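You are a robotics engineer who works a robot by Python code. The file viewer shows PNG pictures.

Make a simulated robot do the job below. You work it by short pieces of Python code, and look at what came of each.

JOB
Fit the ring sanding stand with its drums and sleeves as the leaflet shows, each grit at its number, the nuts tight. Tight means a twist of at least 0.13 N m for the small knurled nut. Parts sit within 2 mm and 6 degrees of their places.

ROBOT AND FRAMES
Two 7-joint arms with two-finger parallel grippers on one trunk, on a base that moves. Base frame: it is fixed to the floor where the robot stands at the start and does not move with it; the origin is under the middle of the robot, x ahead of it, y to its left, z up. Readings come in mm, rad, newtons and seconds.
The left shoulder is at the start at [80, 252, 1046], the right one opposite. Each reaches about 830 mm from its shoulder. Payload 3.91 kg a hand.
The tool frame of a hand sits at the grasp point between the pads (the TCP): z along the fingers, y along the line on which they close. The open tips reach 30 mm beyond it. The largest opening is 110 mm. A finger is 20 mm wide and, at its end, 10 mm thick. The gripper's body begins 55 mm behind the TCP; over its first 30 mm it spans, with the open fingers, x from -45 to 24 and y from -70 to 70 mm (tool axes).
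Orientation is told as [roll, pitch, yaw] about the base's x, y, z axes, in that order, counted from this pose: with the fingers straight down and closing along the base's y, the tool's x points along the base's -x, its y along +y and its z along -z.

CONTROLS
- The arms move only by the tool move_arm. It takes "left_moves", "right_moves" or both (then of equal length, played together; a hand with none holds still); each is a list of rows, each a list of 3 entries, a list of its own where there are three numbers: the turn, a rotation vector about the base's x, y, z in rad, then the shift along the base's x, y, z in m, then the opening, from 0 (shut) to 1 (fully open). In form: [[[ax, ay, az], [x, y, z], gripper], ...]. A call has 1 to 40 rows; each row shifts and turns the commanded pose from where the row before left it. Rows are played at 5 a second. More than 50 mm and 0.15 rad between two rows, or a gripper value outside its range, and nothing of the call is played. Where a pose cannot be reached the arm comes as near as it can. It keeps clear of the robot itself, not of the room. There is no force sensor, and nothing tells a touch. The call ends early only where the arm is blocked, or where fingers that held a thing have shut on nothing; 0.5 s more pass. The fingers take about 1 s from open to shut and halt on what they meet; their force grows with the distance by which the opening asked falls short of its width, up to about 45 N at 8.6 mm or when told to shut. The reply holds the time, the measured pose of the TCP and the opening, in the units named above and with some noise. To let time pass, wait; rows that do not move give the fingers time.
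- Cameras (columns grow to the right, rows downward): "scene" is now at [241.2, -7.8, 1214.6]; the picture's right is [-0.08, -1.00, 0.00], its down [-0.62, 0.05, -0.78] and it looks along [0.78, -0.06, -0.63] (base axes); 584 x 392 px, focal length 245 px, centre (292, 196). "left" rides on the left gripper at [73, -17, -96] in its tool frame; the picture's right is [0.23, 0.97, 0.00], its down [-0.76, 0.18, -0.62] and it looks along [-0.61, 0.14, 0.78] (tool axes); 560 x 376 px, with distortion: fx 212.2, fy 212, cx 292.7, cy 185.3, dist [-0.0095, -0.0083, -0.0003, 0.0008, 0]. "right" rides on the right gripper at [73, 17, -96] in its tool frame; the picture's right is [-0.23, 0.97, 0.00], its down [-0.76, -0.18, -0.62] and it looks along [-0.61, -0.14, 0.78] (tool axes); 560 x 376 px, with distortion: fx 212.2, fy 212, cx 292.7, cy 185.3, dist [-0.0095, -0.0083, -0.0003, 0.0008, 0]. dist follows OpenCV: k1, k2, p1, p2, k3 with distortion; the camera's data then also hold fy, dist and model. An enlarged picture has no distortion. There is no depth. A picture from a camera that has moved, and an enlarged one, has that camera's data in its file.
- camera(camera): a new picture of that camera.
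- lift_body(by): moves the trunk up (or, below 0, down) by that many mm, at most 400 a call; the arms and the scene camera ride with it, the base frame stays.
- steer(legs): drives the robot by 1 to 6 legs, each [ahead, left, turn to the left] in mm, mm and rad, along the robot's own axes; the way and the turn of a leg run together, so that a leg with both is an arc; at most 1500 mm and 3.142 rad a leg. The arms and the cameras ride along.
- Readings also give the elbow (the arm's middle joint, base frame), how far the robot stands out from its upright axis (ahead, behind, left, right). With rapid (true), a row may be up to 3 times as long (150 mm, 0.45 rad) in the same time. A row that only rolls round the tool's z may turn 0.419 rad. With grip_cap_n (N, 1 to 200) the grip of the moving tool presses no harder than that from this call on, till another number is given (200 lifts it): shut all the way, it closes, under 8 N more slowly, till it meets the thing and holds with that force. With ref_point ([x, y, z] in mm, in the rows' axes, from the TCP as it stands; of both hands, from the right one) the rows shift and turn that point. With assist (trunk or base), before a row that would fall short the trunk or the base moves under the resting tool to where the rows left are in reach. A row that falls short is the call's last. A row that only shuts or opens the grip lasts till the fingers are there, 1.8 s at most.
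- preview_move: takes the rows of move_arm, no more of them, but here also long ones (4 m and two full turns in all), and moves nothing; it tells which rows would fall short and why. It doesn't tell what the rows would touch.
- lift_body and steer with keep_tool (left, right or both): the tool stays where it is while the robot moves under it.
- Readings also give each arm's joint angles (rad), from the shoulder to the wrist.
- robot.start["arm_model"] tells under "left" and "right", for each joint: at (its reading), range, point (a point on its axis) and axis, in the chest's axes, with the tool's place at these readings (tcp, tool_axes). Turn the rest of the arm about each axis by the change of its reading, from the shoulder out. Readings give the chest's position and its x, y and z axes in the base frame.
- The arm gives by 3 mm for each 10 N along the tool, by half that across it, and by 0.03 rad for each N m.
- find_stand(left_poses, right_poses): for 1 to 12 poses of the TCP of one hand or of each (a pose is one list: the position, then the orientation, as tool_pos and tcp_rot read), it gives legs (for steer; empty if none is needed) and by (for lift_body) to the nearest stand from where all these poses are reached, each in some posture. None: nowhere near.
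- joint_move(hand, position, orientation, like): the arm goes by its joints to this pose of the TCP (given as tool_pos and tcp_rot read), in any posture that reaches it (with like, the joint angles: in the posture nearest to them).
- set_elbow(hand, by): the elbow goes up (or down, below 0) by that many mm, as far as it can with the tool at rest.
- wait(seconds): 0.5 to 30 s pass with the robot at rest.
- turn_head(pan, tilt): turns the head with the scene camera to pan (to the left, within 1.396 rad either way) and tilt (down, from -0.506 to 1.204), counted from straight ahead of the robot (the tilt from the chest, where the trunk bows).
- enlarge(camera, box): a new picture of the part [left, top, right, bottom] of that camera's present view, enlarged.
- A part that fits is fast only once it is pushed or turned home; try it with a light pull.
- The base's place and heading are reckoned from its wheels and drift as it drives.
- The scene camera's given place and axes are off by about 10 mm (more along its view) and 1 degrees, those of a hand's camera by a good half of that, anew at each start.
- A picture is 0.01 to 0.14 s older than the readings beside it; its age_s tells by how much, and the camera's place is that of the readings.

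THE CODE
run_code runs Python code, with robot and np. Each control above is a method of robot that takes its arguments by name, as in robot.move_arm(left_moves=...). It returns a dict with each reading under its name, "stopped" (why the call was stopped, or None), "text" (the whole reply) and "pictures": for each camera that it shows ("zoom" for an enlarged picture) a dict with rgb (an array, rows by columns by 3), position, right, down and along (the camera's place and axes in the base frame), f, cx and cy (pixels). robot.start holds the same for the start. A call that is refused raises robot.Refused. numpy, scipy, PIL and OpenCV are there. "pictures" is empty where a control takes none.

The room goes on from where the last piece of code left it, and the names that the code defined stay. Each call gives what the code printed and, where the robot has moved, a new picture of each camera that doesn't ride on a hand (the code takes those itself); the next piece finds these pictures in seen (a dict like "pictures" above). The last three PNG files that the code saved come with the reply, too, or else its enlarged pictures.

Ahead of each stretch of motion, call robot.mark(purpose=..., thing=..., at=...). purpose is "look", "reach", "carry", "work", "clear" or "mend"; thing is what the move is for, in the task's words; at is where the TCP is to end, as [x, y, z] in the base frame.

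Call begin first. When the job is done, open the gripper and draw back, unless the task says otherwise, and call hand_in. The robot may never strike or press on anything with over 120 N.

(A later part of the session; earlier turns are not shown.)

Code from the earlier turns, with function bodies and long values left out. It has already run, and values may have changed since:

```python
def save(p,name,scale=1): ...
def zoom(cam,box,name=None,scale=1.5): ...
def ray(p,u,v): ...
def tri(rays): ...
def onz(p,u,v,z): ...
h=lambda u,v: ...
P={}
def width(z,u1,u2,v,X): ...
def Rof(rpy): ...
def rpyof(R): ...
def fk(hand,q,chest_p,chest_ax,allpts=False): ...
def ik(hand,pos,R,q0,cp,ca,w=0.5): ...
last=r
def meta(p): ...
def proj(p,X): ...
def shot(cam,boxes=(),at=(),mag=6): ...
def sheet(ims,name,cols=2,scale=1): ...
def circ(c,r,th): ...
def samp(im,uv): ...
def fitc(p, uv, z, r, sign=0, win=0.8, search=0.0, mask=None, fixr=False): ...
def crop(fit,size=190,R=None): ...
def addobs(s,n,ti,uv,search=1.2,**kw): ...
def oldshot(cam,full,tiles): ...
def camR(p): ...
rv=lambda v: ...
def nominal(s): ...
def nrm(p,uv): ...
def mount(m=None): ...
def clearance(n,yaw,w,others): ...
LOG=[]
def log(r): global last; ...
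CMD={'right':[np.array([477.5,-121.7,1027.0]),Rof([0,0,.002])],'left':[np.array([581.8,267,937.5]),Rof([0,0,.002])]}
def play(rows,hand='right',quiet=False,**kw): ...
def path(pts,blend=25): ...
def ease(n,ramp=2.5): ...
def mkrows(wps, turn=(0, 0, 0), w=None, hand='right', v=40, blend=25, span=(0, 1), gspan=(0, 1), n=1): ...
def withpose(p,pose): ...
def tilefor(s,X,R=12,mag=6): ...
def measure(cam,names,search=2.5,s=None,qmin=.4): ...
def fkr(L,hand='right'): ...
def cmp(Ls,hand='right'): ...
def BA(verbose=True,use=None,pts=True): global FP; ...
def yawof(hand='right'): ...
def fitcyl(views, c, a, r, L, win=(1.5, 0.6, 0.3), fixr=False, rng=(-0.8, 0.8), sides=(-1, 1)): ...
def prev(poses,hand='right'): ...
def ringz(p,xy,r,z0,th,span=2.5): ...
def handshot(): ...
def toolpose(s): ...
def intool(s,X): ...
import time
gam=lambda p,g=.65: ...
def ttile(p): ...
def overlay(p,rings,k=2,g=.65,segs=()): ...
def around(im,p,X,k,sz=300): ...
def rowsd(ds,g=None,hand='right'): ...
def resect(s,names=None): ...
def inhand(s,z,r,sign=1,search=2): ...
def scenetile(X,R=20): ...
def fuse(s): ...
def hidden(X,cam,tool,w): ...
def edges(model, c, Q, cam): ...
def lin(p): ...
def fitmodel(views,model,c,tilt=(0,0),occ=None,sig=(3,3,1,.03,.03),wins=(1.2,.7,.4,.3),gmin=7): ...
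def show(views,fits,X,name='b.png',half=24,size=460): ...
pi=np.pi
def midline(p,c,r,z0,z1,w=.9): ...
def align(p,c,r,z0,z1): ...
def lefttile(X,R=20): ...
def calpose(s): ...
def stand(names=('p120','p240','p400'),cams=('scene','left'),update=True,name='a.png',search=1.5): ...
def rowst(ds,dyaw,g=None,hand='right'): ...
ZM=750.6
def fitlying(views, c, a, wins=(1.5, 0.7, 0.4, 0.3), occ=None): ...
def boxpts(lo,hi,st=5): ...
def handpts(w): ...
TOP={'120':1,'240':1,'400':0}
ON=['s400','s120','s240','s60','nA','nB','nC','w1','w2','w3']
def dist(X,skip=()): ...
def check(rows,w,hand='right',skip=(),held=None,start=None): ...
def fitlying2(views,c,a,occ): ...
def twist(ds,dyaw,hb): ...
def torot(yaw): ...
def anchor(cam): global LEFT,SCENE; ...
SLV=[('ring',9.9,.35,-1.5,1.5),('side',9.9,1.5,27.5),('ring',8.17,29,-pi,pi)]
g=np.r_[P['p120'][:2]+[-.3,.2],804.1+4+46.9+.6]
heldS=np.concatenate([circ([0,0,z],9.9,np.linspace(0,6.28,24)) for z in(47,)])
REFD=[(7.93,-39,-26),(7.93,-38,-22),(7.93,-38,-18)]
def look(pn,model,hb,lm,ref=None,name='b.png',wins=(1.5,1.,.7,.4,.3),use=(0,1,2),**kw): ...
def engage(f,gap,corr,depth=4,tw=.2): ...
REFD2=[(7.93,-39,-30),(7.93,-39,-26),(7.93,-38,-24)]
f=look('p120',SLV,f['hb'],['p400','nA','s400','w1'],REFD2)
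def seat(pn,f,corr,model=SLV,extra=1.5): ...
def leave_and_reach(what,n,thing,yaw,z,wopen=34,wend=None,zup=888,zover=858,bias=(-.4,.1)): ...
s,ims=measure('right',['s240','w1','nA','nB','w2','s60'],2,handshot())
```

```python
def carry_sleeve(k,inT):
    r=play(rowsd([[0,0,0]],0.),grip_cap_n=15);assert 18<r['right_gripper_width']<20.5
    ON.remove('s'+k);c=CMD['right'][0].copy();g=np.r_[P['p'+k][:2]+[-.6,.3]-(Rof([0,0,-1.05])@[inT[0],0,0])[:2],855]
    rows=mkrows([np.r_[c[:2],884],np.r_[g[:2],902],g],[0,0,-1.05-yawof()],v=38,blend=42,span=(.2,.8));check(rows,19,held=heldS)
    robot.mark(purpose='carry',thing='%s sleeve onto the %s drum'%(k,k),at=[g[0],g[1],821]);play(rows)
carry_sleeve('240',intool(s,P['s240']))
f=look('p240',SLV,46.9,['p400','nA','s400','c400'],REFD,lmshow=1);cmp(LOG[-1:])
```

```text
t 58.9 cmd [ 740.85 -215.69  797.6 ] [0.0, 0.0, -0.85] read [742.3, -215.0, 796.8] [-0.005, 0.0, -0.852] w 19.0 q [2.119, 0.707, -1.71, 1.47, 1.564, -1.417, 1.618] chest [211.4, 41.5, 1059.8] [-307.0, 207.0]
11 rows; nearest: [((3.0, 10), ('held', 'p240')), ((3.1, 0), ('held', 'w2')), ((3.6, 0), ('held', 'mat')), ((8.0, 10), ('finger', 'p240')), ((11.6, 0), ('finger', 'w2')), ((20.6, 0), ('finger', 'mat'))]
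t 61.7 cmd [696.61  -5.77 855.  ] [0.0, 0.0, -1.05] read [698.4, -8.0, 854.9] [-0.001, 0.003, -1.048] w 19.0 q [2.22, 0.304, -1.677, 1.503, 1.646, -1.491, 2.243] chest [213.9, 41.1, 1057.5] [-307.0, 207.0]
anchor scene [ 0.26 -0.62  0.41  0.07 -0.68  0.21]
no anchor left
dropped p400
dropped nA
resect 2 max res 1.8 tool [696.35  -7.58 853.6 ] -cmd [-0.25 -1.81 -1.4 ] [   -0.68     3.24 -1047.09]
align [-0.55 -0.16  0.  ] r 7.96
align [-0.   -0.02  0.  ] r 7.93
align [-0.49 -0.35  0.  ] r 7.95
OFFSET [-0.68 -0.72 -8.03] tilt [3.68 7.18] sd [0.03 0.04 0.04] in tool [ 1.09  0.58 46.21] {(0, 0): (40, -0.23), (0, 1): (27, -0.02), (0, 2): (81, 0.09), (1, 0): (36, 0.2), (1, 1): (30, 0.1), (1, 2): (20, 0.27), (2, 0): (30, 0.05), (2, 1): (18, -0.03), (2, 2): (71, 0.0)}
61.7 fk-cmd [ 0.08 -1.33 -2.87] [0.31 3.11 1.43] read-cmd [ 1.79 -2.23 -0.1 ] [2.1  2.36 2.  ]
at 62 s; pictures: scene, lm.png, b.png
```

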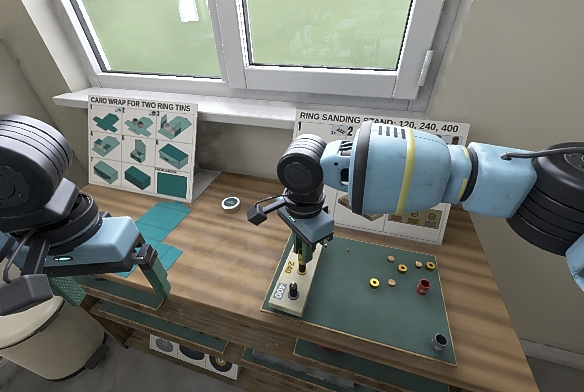

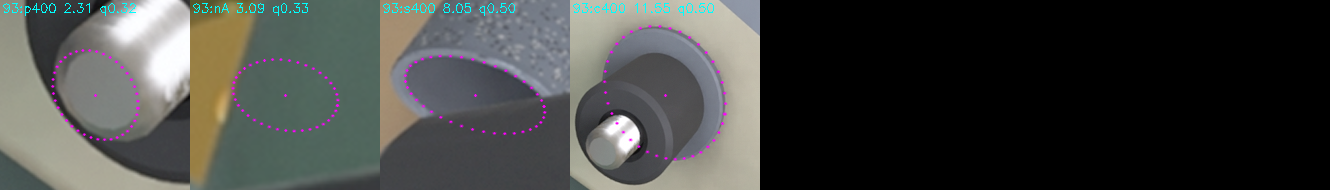

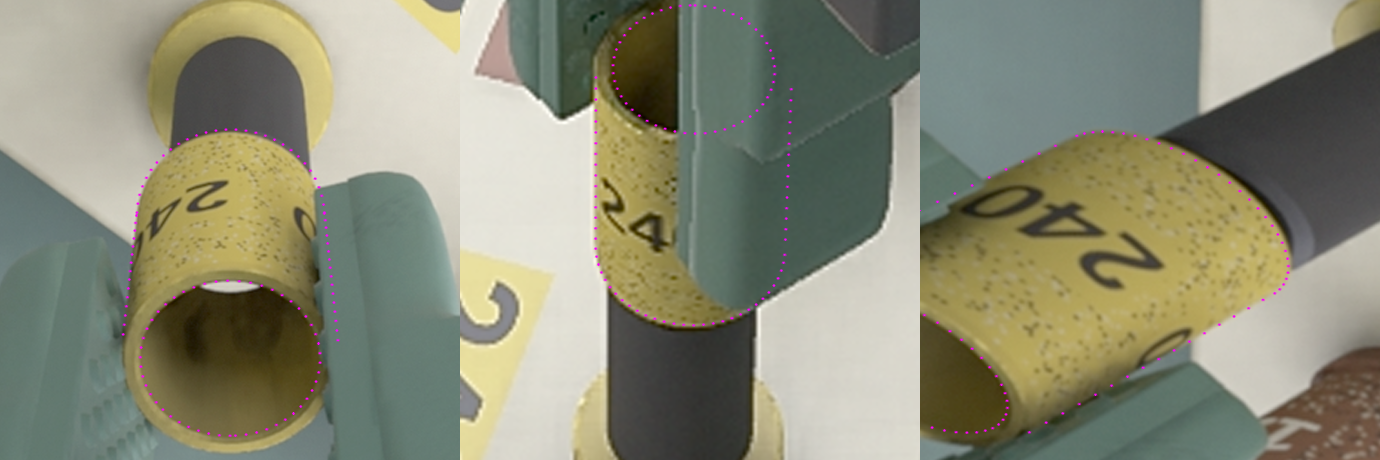

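```python
def addmodel(s,n,model,c,occ,R=16,wins=(2,1.2,.7,.4,.3)):
    ti=tilefor(s,c,R)
    if ti is None: return
    p=withpose(s['tiles'][ti],calpose(s));g=fitmodel([p],model,c,occ=occ,sig=(3,3,1e-3,1e-5,1e-5),wins=wins)
    P[n]=np.array(c,float);s['obs'][n]=dict(p=p,uv=proj(p,g['c']),c=g['c']);print(n,g['c']-c,g['res']);return p,g
s=f['s'];occ=(toolpose(s),19);s['obs']={}
o1=addmodel(s,'d400top',[('ring',7.93,0,pi-1.6,pi+1.6),('side',7.93,-10,-1),('ring',2.0,12.3,-pi,pi)],P['p400']-[0,0,12.3],occ)
o2=addmodel(s,'d240bot',[('ring',7.93,0,-1.5,1.5),('side',7.93,1,10)],P['c240']+[0,0,1],occ)
t,R=resect(s)
V=[align(withpose(f['V'][0],s['pose']),P['p240'],*REFD[0])]+f['V'][1:]
for vs in (V,V[1:],V[:2]):
    f2=fitmodel(vs,SLV,f['c'],occ=((t,R),19));print(f2['c']-P['p240'],f2['tilt']*1000,(f2['c']-t)@R,f2['res'])
```

```text
d400top [-0.04 -0.77  0.  ] {(0, 0): (50, 0.01), (0, 1): (20, 0.06), (0, 2): (16, 0.19)}
d240bot [-0.41 -0.66  0.  ] {(0, 0): (47, 0.0), (0, 1): (20, 0.03)}
resect 2 max res 1.2 tool [696.62  -6.54 854.59] -cmd [ 0.01 -0.77 -0.41] [   -0.43     3.15 -1047.17]
align [-0.01 -0.    0.  ] r 8.06
[-0.83 -0.57 -7.89] [0.25 5.15] [ 0.53 -0.24 47.06] {(0, 0): (49, 0.04), (0, 1): (14, -0.02), (0, 2): (80, 0.09), (1, 0): (35, 0.1), (1, 1): (30, -0.06), (1, 2): (32, 0.16), (2, 0): (32, 0.03), (2, 1): (21, -0.05), (2, 2): (63, -0.01)}
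[-0.91 -0.6  -7.93] [-0.61 10.36] [ 0.54 -0.32 47.1 ] {(0, 0): (35, 0.07), (0, 1): (30, -0.03), (0, 2): (31, 0.15), (1, 0): (37, 0.05), (1, 1): (20, -0.05), (1, 2): (67, 0.02)}
[-0.81 -0.62 -8.07] [-1.23  5.42] [ 0.47 -0.25 47.24] {(0, 0): (49, 0.03), (0, 1): (14, -0.0), (0, 2): (84, 0.13), (1, 0): (35, 0.04), (1, 1): (30, -0.02), (1, 2): (34, 0.13)}
at 62 s; pictures: 441_zoom.png
```

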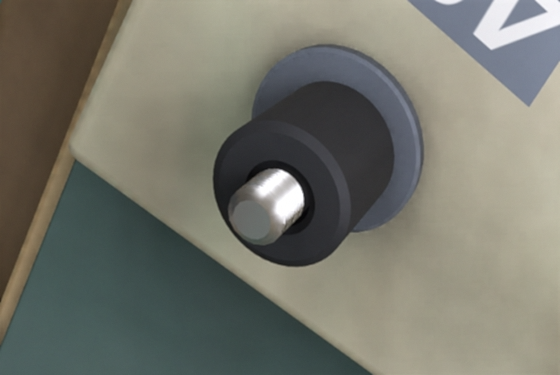

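```python
def look(pn,model,hb,lm,ref=None,name='b.png',wins=(1.5,1.,.7,.4,.3),use=(0,1,2),extra=(),**kw):
    time.sleep(.6);hb=np.array([0,0,hb]) if np.isscalar(hb) else hb
    anchor('scene');anchor('left')
    s,ims=measure('right',lm,2,handshot());w=last['right_gripper_width']
    for n,m,c in extra: addmodel(s,n,m,c,(toolpose(s),w))
    t,R=resect(s);b=t+R@hb
    if kw.pop('lmshow',0): sheet(ims,'lm.png',cols=7)
    s['tiles']=[]
    ti=tilefor(s,b-[0,0,5],26);pa=withpose(s['tiles'][ti],s['pose']);V=[pa,scenetile(b),lefttile(b,24)]
    V=[align(p,P[pn],*a) if a else p for p,a in zip(V,ref)]
    f=fitmodel([V[i] for i in use],model,b,occ=((t,R),w),wins=wins,**kw);f['off']=f['c']-P[pn];f['V']=V;f['s']=s;f['err']=t-CMD['right'][0];f['hb']=(f['c']-t)@R
    print('OFFSET',f['off'],'tilt',f['tilt']*1000,'sd',f['sd'][:3],'in tool',f['hb'],f['res']);show(V,[f],f['c']+[0,0,3],name);return f
dtop=lambda k:('d%stop'%k,[('ring',7.93,0,pi-1.6,pi+1.6),('side',7.93,-10,-1)],P['p'+k]-[0,0,12.3])
dbot=lambda k:('d%sbot'%k,[('ring',7.93,0,-1.5,1.5),('side',7.93,1,8)],P['c'+k]+[0,0,1])
f['hb']=np.array([.53,-.24,47.06])
robot.mark(purpose='work',thing='slide the 240 sleeve home',at=[697,-5.5,821])
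r=engage(f,3.4,[.55,.25])
f=look('p240',SLV,f['hb'],[],REFD2,extra=[dtop('400'),dbot('240')],name='a.png');cmp(LOG[-1:])
if f['off'][2]<-14.2 and np.abs(f['off'][:2]).max()<.9: seat('p240',f,-.5*f['off'][:2])
```

```text
t 63.5 cmd [697.22  -5.42 847.6 ] [0.0, 0.0, -0.85] read [697.9, -7.1, 846.4] [-0.001, 0.001, -0.852] w 19.0 q [2.203, 0.302, -1.67, 1.497, 1.627, -1.489, 2.046] chest [213.9, 41.2, 1057.5] [-307.0, 207.0]
anchor scene [ 0.26 -0.62  0.41]
no anchor left
d400top [ 0.25 -0.32  0.  ] {(0, 0): (50, 0.01), (0, 1): (20, 0.05)}
d240bot [-0.13 -0.21  0.  ] {(0, 0): (47, 0.01), (0, 1): (16, 0.05)}
resect 2 max res 1.1 tool [697.65  -6.08 847.73] -cmd [ 0.44 -0.66  0.13] [  -0.41    1.18 -851.61]
align [-0.02 -0.01  0.  ] r 8.07
align [ 0.01  0.06 -0.  ] r 8.01
align [-0.49 -0.35  0.  ] r 7.96
OFFSET [  0.22  -0.23 -14.7 ] tilt [-0.73  5.06] sd [0.03 0.04 0.04] in tool [ 0.56 -0.16 47.01] {(0, 0): (50, 0.06), (0, 1): (14, -0.04), (0, 2): (85, 0.07), (1, 0): (41, 0.01), (1, 1): (30, -0.14), (1, 2): (39, 0.04), (2, 0): (54, 0.08), (2, 1): (20, -0.03), (2, 2): (57, 0.06)}
63.5 fk-cmd [ 1.3  -1.06 -0.98] [ 1.88 -0.9  -3.61] read-cmd [ 0.68 -1.68 -1.2 ] [ 0.09  1.41 -2.  ]
t 65.2 cmd [697.1   -5.31 819.5 ] [0.0, 0.0, -0.85] read [699.2, -5.9, 821.0] [0.001, 0.0, -0.85] w 19.0 q [2.175, 0.295, -1.71, 1.491, 1.604, -1.438, 2.044] chest [213.6, 41.2, 1057.2] [-307.0, 207.0]
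63.5 fk-cmd [ 1.3  -1.06 -0.98] [ 1.88 -0.9  -3.61] read-cmd [ 0.68 -1.68 -1.2 ] [ 0.09  1.41 -2.  ]
65.2 fk-cmd [ 1.27 -0.18  0.79] [ 2.33 -1.96  0.38] read-cmd [ 2.1  -0.59  1.5 ] [ 0.66 -0.75  0.  ]
anchor scene [ 0.27 -0.29  0.31]
no anchor left
SEAT [-0.02 -0.21  0.85] [-6.97  0.12] {(0, 0): (29, -0.25), (0, 1): (31, 0.01), (0, 2): (33, -0.02), (1, 0): (35, 0.14), (1, 1): (9, -0.01), (1, 2): (83, 0.02)}
at 65 s; pictures: scene, a.png, b.png
```

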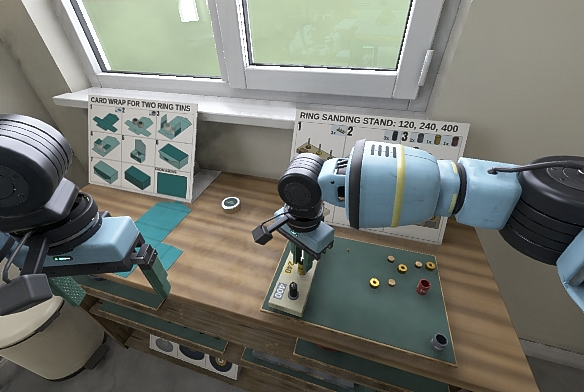

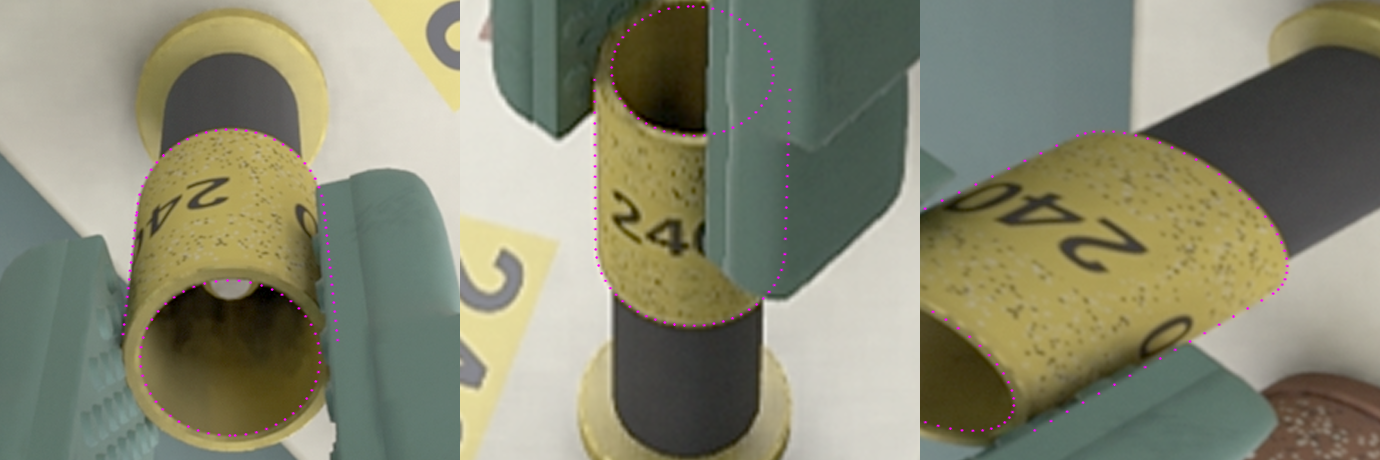

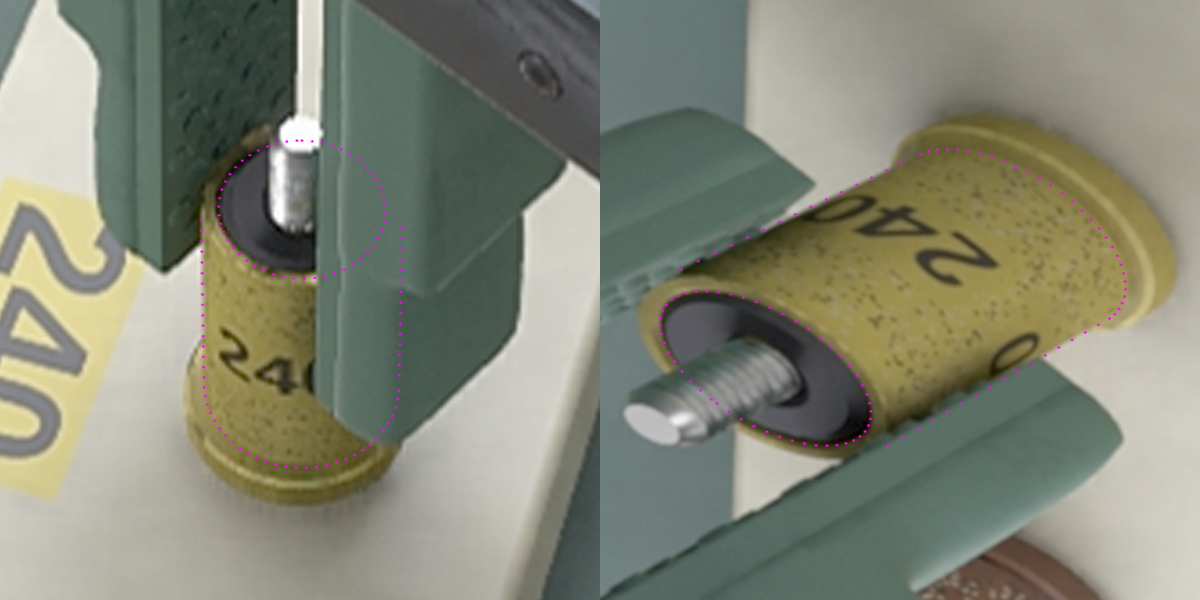

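```python
TOP['240']=2
leave_and_reach('240 sleeve','s400','400 sleeve',-.85,ZM+47)
s,ims=measure('right',['s400','s60','w1','nA'],2,handshot());t,R=resect(s);print(intool(s,P['s400']));sheet(ims,'lm.png',cols=7)
save(s['full'],'c.png',1.5);anchor('scene');anchor('left');stand()
```

```text
33.8
11 rows; nearest: [((6.7, 0), ('finger', 'p240')), ((7.0, 9), ('finger', 's400')), ((17.0, 10), ('finger', 'mat')), ((24.4, 0), ('finger', 'stand')), ((33.8, 1), ('finger', 'p120')), ((36.1, 0), ('finger', 'p400'))]
t 69.1 cmd [ 533.98 -226.49  797.6 ] [0.0, 0.0, -0.85] read [534.1, -226.9, 796.6] [0.001, 0.0, -0.85] w 33.8 q [2.157, 1.134, -1.796, 2.328, 1.421, -1.408, 2.059] chest [213.8, 41.1, 1057.6] [-307.0, 207.0]
dropped s60
resect 3 max res 0.7 tool [ 534.1  -227.09  797.07] -cmd [ 0.13 -0.6  -0.53] [   1.27    0.81 -850.35]
[ 0.18  0.51 17.52]
anchor scene [ 0.15 -0.58  0.31 -0.01 -0.49  0.1 ]
anchor left [ 0.38 -0.58  1.12]
scene p120 [-0.07  0.1   0.  ] r 2.07 q 0.97
scene p240 [-0.05  0.11  0.  ] r 2.05 q 0.97
scene p400 [-0.14  0.21  0.  ] r 2.04 q 0.99
left p120 [0.19 0.08 0.  ] r 2.08 q 0.89
left p240 [0.15 0.1  0.  ] r 2.07 q 0.93
left p400 [0.05 0.1  0.  ] r 2.06 q 0.92
stand moved [ 0.01  0.12 -0.39]
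at 69 s; pictures: scene, lm.png, c.png, a.png
```

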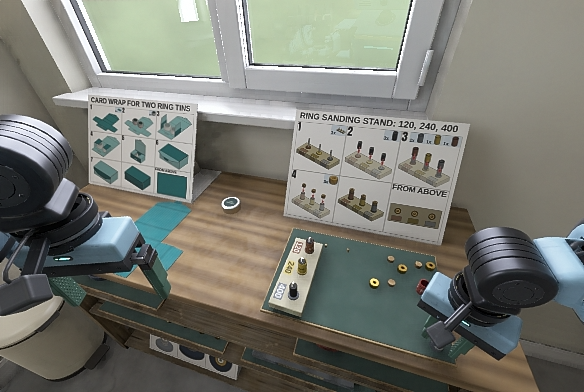

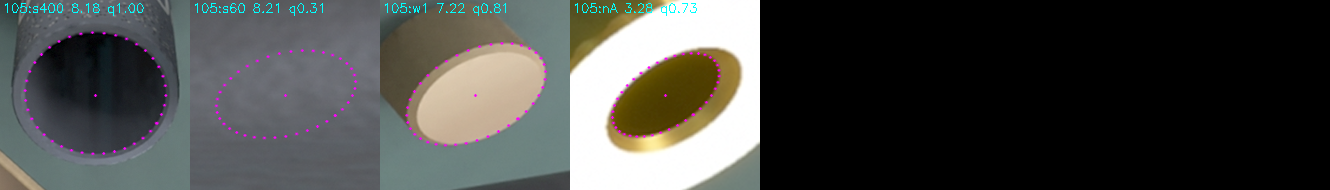

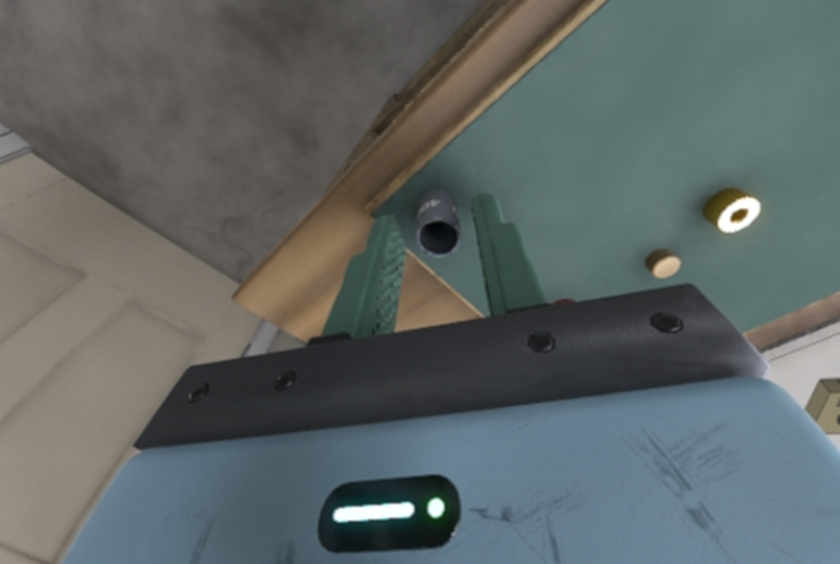

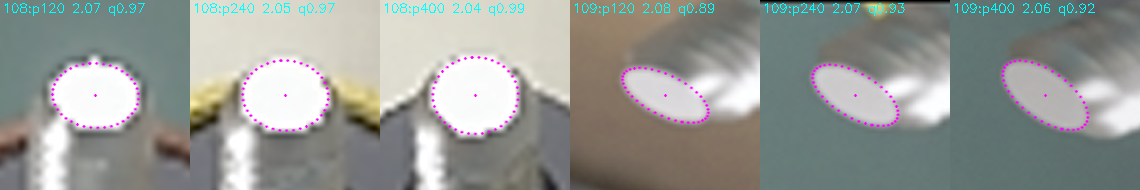

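```python
carry_sleeve('400',intool(s,P['s400']))
sbot=lambda k:('s%sbot'%k,[('ring',9.9,0,-1.5,1.5),('side',9.9,1,20)],P['c'+k]+[0,0,.55])
f=look('p400',SLV,46.6,[],REFD,extra=[dbot('400'),sbot('240')]);cmp(LOG[-1:]);save(f['s']['full'],'c.png',1.5)
```

```text
t 70.8 cmd [ 533.98 -226.49  797.6 ] [0.0, 0.0, -0.85] read [534.2, -226.8, 796.5] [0.001, 0.0, -0.85] w 18.9 q [2.157, 1.134, -1.796, 2.328, 1.419, -1.408, 2.059] chest [213.9, 41.2, 1057.5] [-307.0, 207.0]
12 rows; nearest: [((3.0, 11), ('held', 'p400')), ((3.8, 0), ('held', 'mat')), ((8.0, 11), ('finger', 'p400')), ((20.8, 0), ('finger', 'mat')), ((31.9, 10), ('finger', 'p240')), ((37.0, 11), ('held', 'stand'))]
t 73.7 cmd [641.21  18.31 855.  ] [0.0, 0.0, -1.05] read [642.5, 19.8, 855.6] [-0.005, 0.001, -1.05] w 18.9 q [2.236, 0.29, -1.679, 1.681, 1.649, -1.482, 2.436] chest [213.8, 41.2, 1057.9] [-307.0, 207.0]
anchor scene [ 0.08 -1.06  0.41  0.37 -0.92  0.52]
no anchor left
d400bot [ 0.81 -0.1   0.  ] {(0, 0): (47, 0.0), (0, 1): (16, 0.06)}
s240bot [-0.82  1.57 -0.  ] {(0, 0): (23, -0.02), (0, 1): (21, 0.01)}
resect 2 max res 5.7 tool [640.89  20.45 860.59] -cmd [-0.32  2.13  5.59] [   -4.85     0.28 -1054.75]
align [-0.11 -0.03  0.  ] r 8.21
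align [-0.01 -0.09  0.  ] r 7.97
align [-0.3  -0.17  0.  ] r 7.97
OFFSET [-0.88  1.06 -4.3 ] tilt [28.02  1.26] sd [0.03 0.04 0.06] in tool [-1.05 -0.4  49.47] {(0, 0): (47, 0.0), (0, 1): (14, 0.12), (0, 2): (30, 0.05), (1, 0): (19, -0.12), (1, 1): (31, -0.03), (1, 2): (2, -0.06), (2, 0): (30, 0.06), (2, 1): (20, -0.06), (2, 2): (22, 0.03)}
73.7 fk-cmd [ 0.97  0.05 -1.13] [-2.22  6.16 -1.18] read-cmd [1.29 1.49 0.6 ] [-1.62  4.83  0.  ]
at 74 s; pictures: scene, b.png, c.png
```

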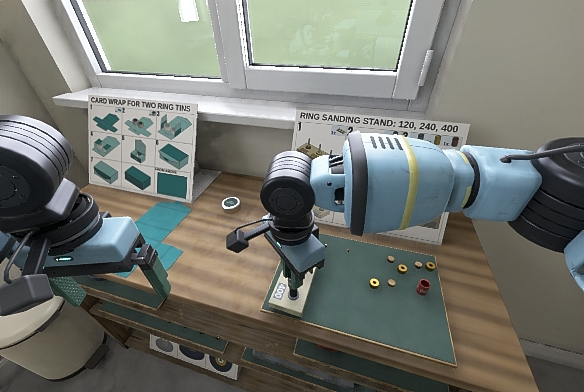

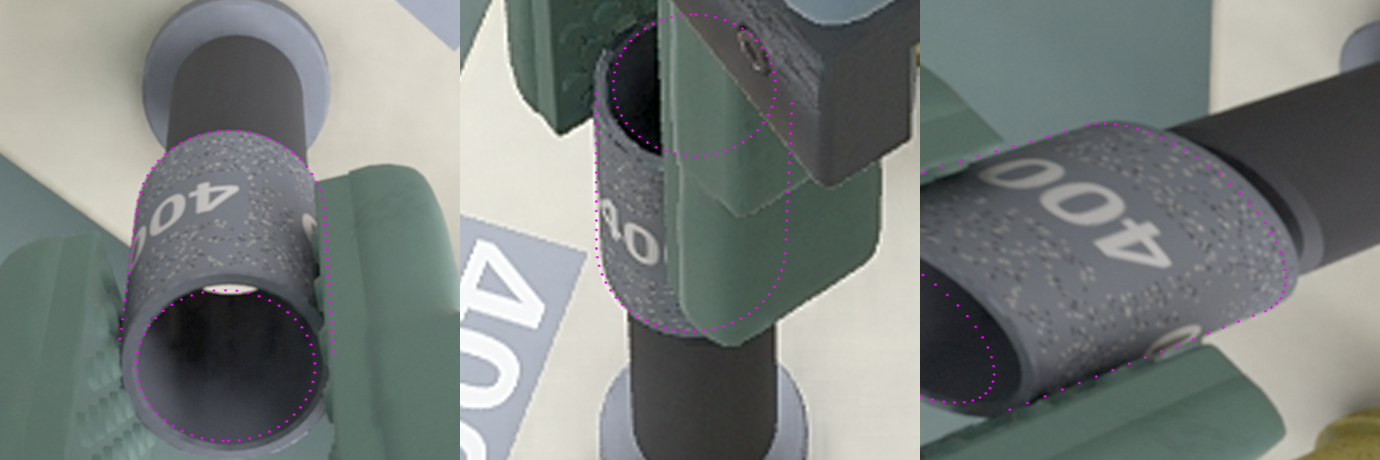

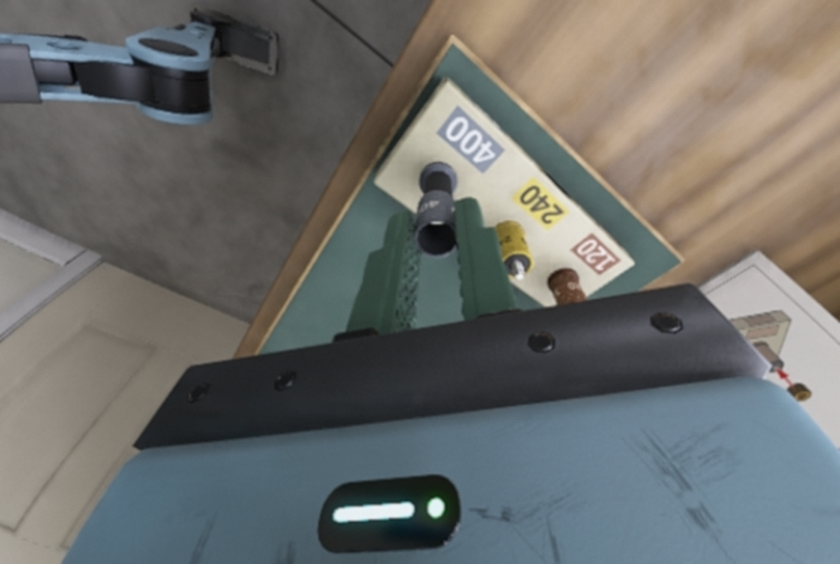

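```python
f=look('p400',SLV,46.6,['p240'],REFD,extra=[dbot('400')],lmshow=1)
```

```text
anchor scene [ 0.08 -1.06  0.41  0.37 -0.92  0.52]
no anchor left
d400bot [ 0.81 -0.1   0.  ] {(0, 0): (47, 0.0), (0, 1): (16, 0.07)}
resect 2 max res 0.9 tool [641.37  19.02 856.04] -cmd [0.16 0.7  1.04] [   -5.46     1.01 -1050.6 ]
align [-0.07 -0.02  0.  ] r 8.05
align [-0.   -0.06  0.  ] r 7.96
align [-0.32 -0.18  0.  ] r 7.97
OFFSET [-0.66  0.64 -5.79] tilt [-1.52  7.72] sd [0.03 0.03 0.04] in tool [-0.07 -0.11 46.41] {(0, 0): (47, 0.11), (0, 1): (13, 0.0), (0, 2): (72, 0.03), (1, 0): (27, -0.12), (1, 1): (31, -0.05), (1, 2): (16, 0.03), (2, 0): (36, 0.09), (2, 1): (14, -0.02), (2, 2): (92, 0.02)}
at 74 s; pictures: lm.png, b.png
```

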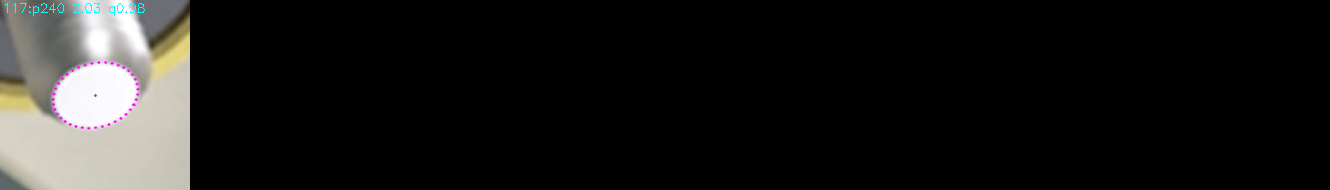

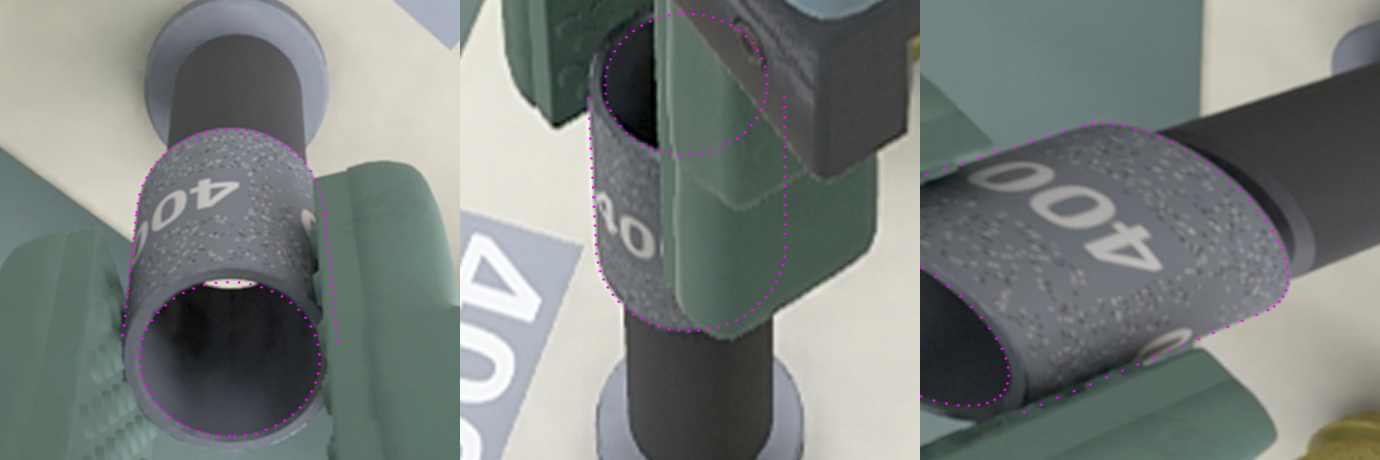

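```python
robot.mark(purpose='work',thing='slide the 400 sleeve home',at=[641.7,18.2,821])
r=engage(f,5.0,[.45,.05])
f=look('p400',SLV,f['hb'],['p240'],REFD2,extra=[dbot('400')],name='a.png');cmp(LOG[-1:])
if f['off'][2]<-14.2 and np.abs(f['off'][:2]).max()<.9: seat('p400',f,-.5*f['off'][:2])
```

```text
t 75.4 cmd [641.64  18.37 846.  ] [0.0, 0.0, -0.85] read [641.2, 16.4, 845.8] [-0.004, 0.002, -0.853] w 18.9 q [2.229, 0.29, -1.698, 1.682, 1.639, -1.461, 2.239] chest [214.0, 41.2, 1057.4] [-307.0, 207.0]
anchor scene [ 0.32 -0.48  0.41]
no anchor left
dropped p240
d400bot [ 0.02 -0.72  0.  ] {(0, 0): (44, 0.0), (0, 1): (12, 0.06)}
resect 1 max res 0.7 tool [642.23  17.75 845.09] -cmd [ 0.59 -0.62 -0.91] [  -4.43    2.12 -853.64]
align [-0.07 -0.03  0.  ] r 8.02
align [-0.   -0.03  0.  ] r 7.97
align [-0.48 -0.27  0.  ] r 7.96
OFFSET [  0.08  -0.2  -15.78] tilt [-8.67  3.77] sd [0.03 0.03 0.04] in tool [ 0.35  0.03 45.45] {(0, 0): (47, 0.06), (0, 1): (13, -0.04), (0, 2): (83, -0.0), (1, 0): (33, -0.05), (1, 1): (30, -0.09), (1, 2): (36, -0.01), (2, 0): (57, 0.04), (2, 1): (16, 0.01), (2, 2): (67, 0.15)}
75.4 fk-cmd [ 0.73 -0.54 -1.44] [-1.64  5.01 -3.77] read-cmd [-0.44 -1.97 -0.2 ] [-1.13  4.33 -3.  ]
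t 77.0 cmd [641.6   18.47 818.98] [0.0, 0.0, -0.85] read [641.8, 17.4, 819.5] [-0.004, 0.002, -0.853] w 18.9 q [2.185, 0.286, -1.721, 1.676, 1.593, -1.431, 2.243] chest [213.7, 41.1, 1057.4] [-307.0, 207.0]
75.4 fk-cmd [ 0.73 -0.54 -1.44] [-1.64  5.01 -3.77] read-cmd [-0.44 -1.97 -0.2 ] [-1.13  4.33 -3.  ]
77.0 fk-cmd [ 0.86 -0.75 -0.27] [-2.75  4.33 -5.23] read-cmd [ 0.2  -1.07  0.52] [-1.13  4.33 -3.  ]
anchor scene [ 0.15 -0.37  0.21]
no anchor left
SEAT [-0.24 -0.55  0.45] [-1.58  3.94] {(0, 0): (26, -0.25), (0, 1): (26, 0.03), (0, 2): (25, 0.01), (1, 0): (44, 0.04), (1, 1): (7, 0.02), (1, 2): (65, 0.01)}
at 77 s; pictures: scene, a.png, b.png
```

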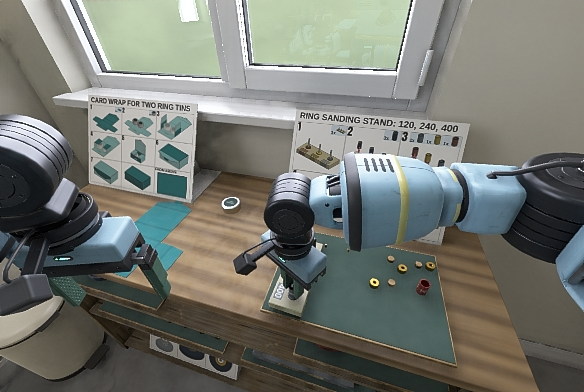

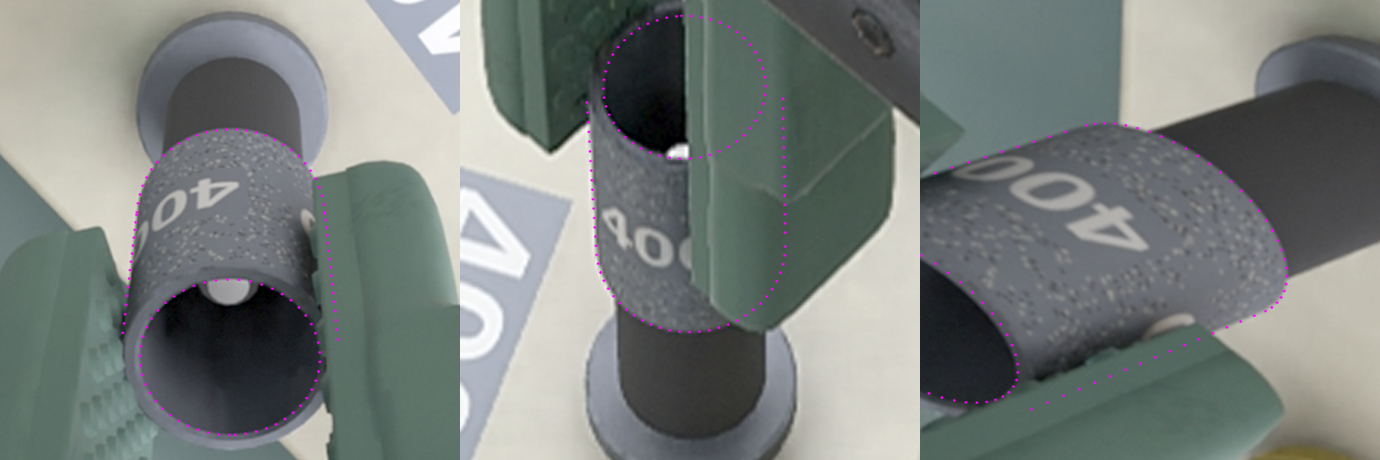

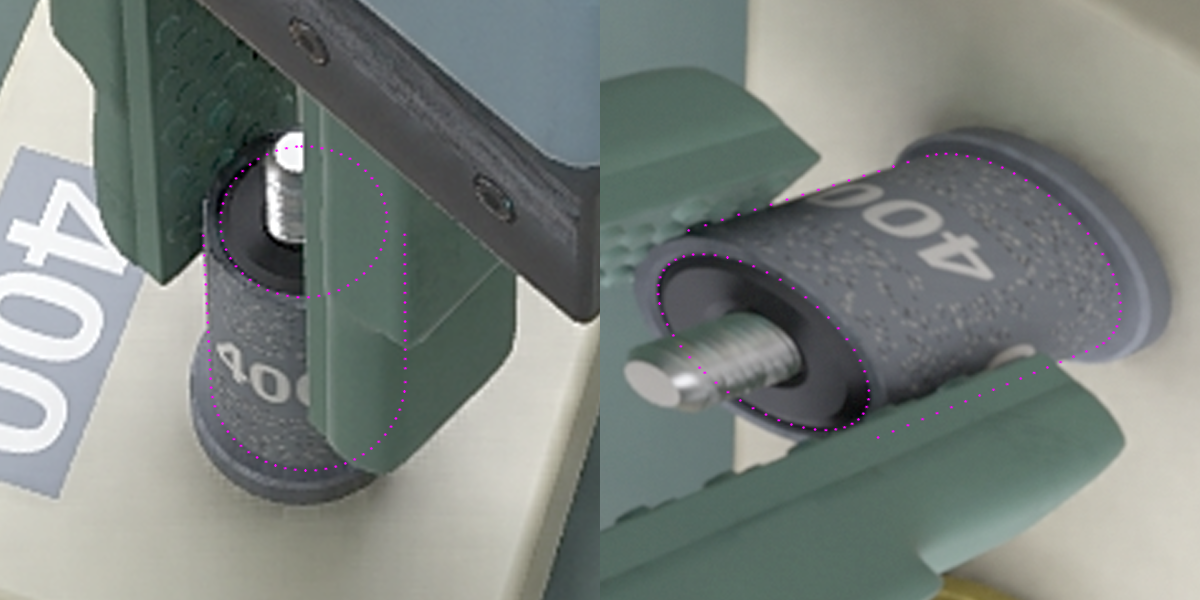

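```python
TOP['400']=2
for n,y in(('nA',1.3),('nB',.9),('nC',1.27)): check([[[0,0,0],[0,0,0],0]],30,start=(np.r_[P[n][:2],ZM+33],Rof([0,0,y])))
leave_and_reach('400 sleeve','nA','first nut',1.3,ZM+33.6,wend=30,zup=884,zover=835,bias=(-.4,.3))
s,ims=measure('right',['nA','w1','nB','w2','g2','s60'],2,handshot());t,R=resect(s);print(intool(s,P['nA']));sheet(ims,'lm.png',cols=7)
save(s['full'],'c.png',1.5);anchor('scene');anchor('left');stand()
```

```text
1 rows; nearest: [((3.0, 0), ('finger', 'mat')), ((5.7, 0), ('finger', 'nA')), ((20.6, 0), ('finger', 'w1')), ((47.2, 0), ('finger', 'w2')), ((47.9, 0), ('finger', 'nB')), ((59.5, 0), ('body', 's60'))]
1 rows; nearest: [((3.0, 0), ('finger', 'mat')), ((5.7, 0), ('finger', 'nB')), ((11.8, 0), ('finger', 'w2')), ((12.0, 0), ('finger', 'w1')), ((12.0, 0), ('finger', 'w3')), ((28.1, 0), ('finger', 's60'))]
1 rows; nearest: [((3.0, 0), ('finger', 'mat')), ((5.7, 0), ('finger', 'nC')), ((13.5, 0), ('finger', 'w3')), ((28.7, 0), ('finger', 's60')), ((36.9, 0), ('body', 'leaflet')), ((41.6, 0), ('finger', 'leaflet'))]
34.3
25 rows; nearest: [((3.6, 24), ('finger', 'mat')), ((4.9, 0), ('finger', 'p400')), ((5.2, 22), ('finger', 'nA')), ((20.7, 21), ('finger', 'w1')), ((20.9, 0), ('finger', 'stand')), ((31.9, 10), ('finger', 'p240'))]
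t 83.5 cmd [ 660.47 -157.28  784.2 ] [0.0, -0.0, 1.3] read [661.5, -158.9, 782.0] [0.003, -0.004, 1.301] w 30.8 q [2.093, 0.744, -1.719, 1.824, 1.485, -1.398, -0.209] chest [212.5, 40.0, 1058.3] [-307.0, 207.0]
dropped g2
resect 4 max res 1.1 tool [ 660.6  -158.    783.35] -cmd [ 0.13 -0.72 -0.85] [   2.39   -3.4  1301.87]
[-0.4  -0.2  21.84]
anchor scene [ 0.02 -1.21  0.41  0.06 -1.17  0.31]
anchor left [ 0.43 -0.66  1.28]
scene p120 [-0.09 -0.04  0.  ] r 2.15 q 0.91
scene p240 [-0.05  0.01  0.  ] r 2.05 q 0.97
scene p400 [-0.12 -0.09  0.  ] r 2.07 q 0.99
left p120 [ 0.14 -0.08  0.  ] r 2.10 q 0.88
left p240 [ 0.1 -0.1  0. ] r 2.06 q 0.92
left p400 [ 0.01 -0.12  0.  ] r 2.05 q 0.88
stand moved [-0.01 -0.07  0.55]
at 84 s; pictures: scene, lm.png, c.png, a.png
```

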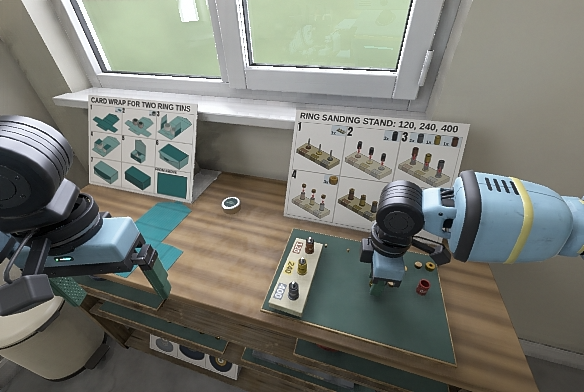

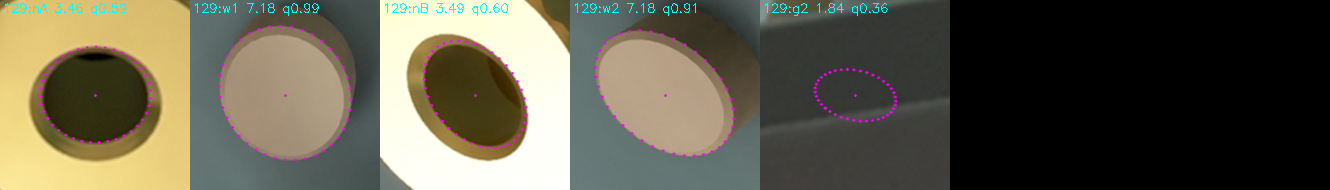

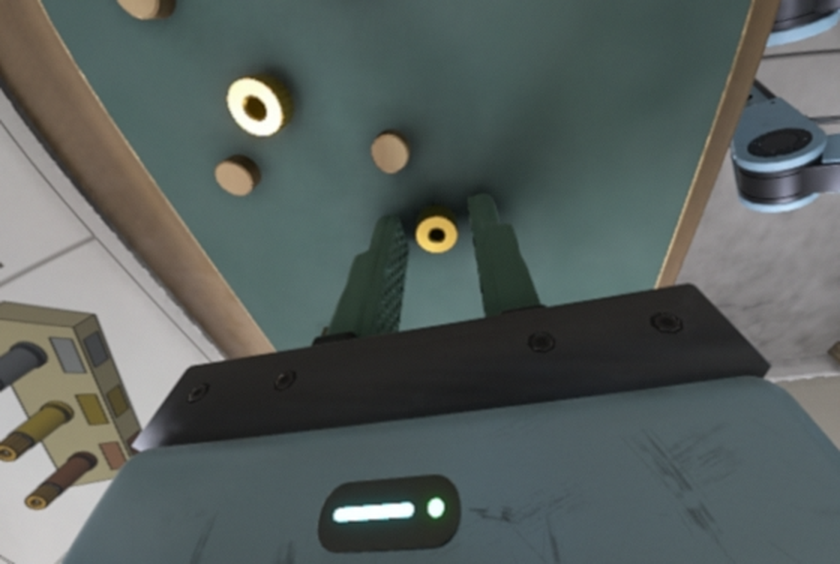

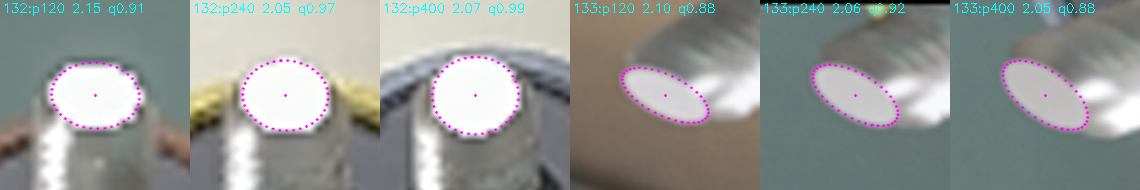

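```python
s['tiles']=[];tn=s['tiles'][tilefor(s,P['nA'],16)]
f1=fitc(tn,proj(tn,P['nA']+[0,0,1]),P['nA'][2]+1,4.15,1,search=.6,win=.4);f2=fitc(tn,proj(tn,P['nA']+[0,0,1]),P['nA'][2]+1,9.2,-1,search=.6,win=.6)
print([(f['c']-P['nA'],f['r'],f['q']) for f in(f1,f2)]);d=tn['position']-P['nA'];a0=np.arctan2(d[1],d[0])
print('bottom',ringz(tn,f1['c'][:2],9.4,751,a0+np.linspace(-.9,.9,30),1.5))
save(dict(rgb=overlay(tn,[(f1['c'],f1['r'],(255,0,255)),(f2['c'],f2['r'],(255,0,255)),(np.r_[f1['c'][:2],751.1],9.4,(255,0,255))])),'a.png')
r=play(rowsd([[0,0,0]],0.),grip_cap_n=25)
ON.remove('nA')
c=CMD['right'][0].copy();g=np.r_[P['p120'][:2]+[-.6,.4],815.4+32.9+4]
rows=mkrows([np.r_[c[:2],872],np.r_[g[:2],880],g],[0,0,3.7-1.3],v=38,blend=35,span=(.03,.95))
heldN=circ([0,0,33],9.4,np.linspace(0,6.28,24));check(rows,19,held=heldN)
print(robot.preview_move(right_moves=rows+[[[0,0,-5.4],[0,0,0],0]])['text'])
check([[[0,0,-.4],[0,0,0],0]]*14,28,start=(np.r_[g[:2],837],Rof([0,0,3.7])))
```

```text
[(array([ 0.04, -0.01,  1.  ]), np.float64(4.147813032115695), 1.0), (array([ 0.06, -0.  ,  1.  ]), np.float64(8.858702967207094), 1.0)]
bottom 751.4499999999982
t 84.6 cmd [ 660.47 -157.28  784.2 ] [0.0, -0.0, 1.3] read [661.5, -159.0, 782.0] [0.003, -0.004, 1.301] w 17.5 q [2.093, 0.745, -1.719, 1.824, 1.485, -1.398, -0.209] chest [212.5, 40.0, 1058.3] [-307.0, 207.0]
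20 rows; nearest: [((2.0, 0), ('held', 'mat')), ((5.0, 0), ('finger', 'mat')), ((5.7, 19), ('held', 'p120')), ((5.8, 19), ('finger', 'p120')), ((20.2, 0), ('finger', 'w1')), ((22.1, 0), ('held', 'w1'))]
every row is in reach
14 rows; nearest: [((3.3, 5), ('finger', 'p120')), ((20.0, 4), ('finger', 'p240')), ((36.0, 0), ('finger', 'stand')), ((56.4, 0), ('finger', 'mat')), ((60.8, 1), ('cam', 'leaflet')), ((75.0, 0), ('body', 'p120'))]
at 85 s; pictures: scene, a.png
```

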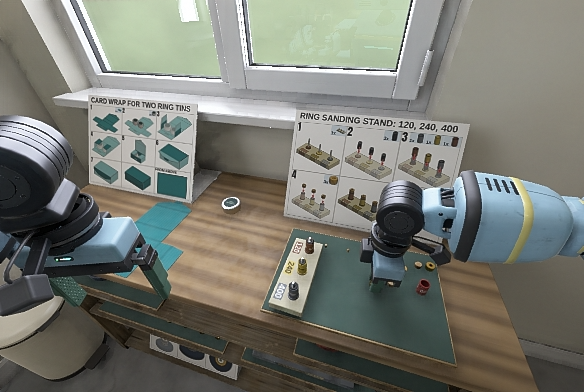

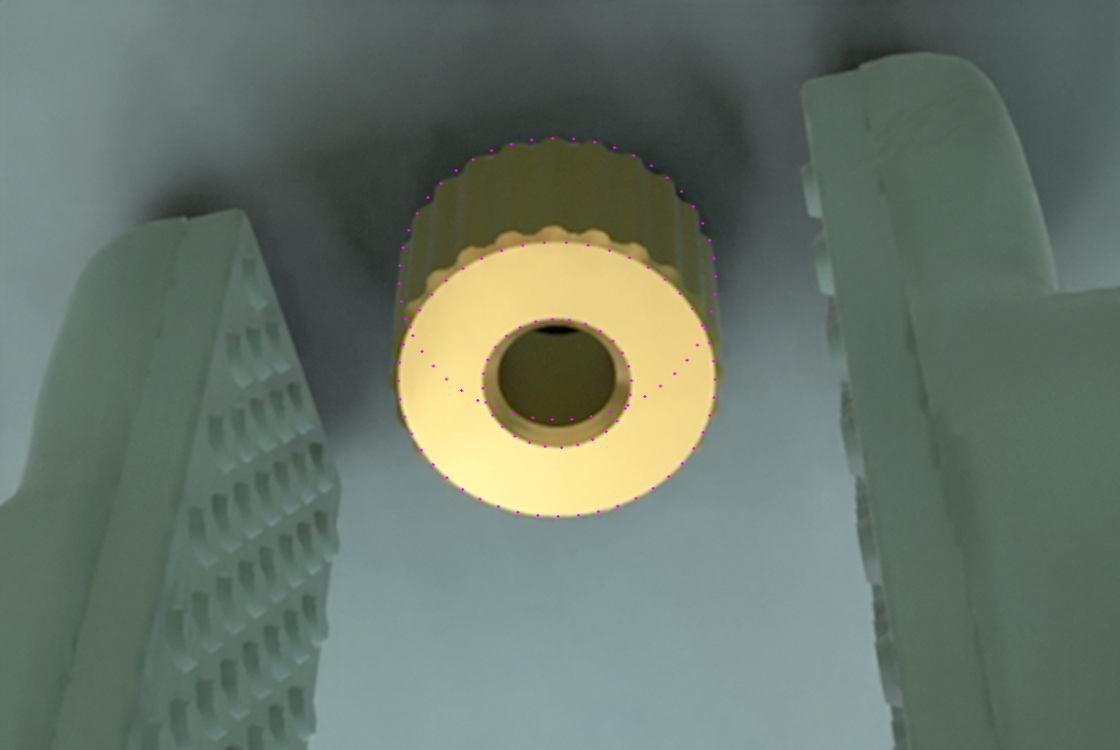

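```python
NUT=[('ring',8.86,11.9,-pi,pi),('ring',4.15,11.9,-pi,pi),('ring',9.2,.5,-1.4,1.4)]
robot.mark(purpose='carry',thing='nut onto the 120 post',at=[g[0],g[1],846])
r=play(rows);time.sleep(.6)
s=handshot();save(s['full'],'a.png',1.5);anchor('scene');anchor('left')
X=P['p120'];sheet([gam(s['tiles'][tilefor(s,X-[0,0,5],28)]),gam(scenetile(X)),gam(lefttile(X,24))],'b.png',cols=2)
```

```text
t 88.9 cmd [751.42 -28.57 852.3 ] [0.0, 0.0, -2.583] read [753.1, -29.0, 850.8] [0.0, -0.001, -2.582] w 17.5 q [2.175, 0.269, -1.63, 1.26, 1.609, -1.527, -2.709] chest [212.5, 40.0, 1058.1] [-307.0, 207.0]
anchor scene [-0.03 -1.02  0.31 -0.02 -0.98  0.21]
anchor left [ 0.59 -0.21  0.8 ]
at 89 s; pictures: scene, a.png, b.png
```

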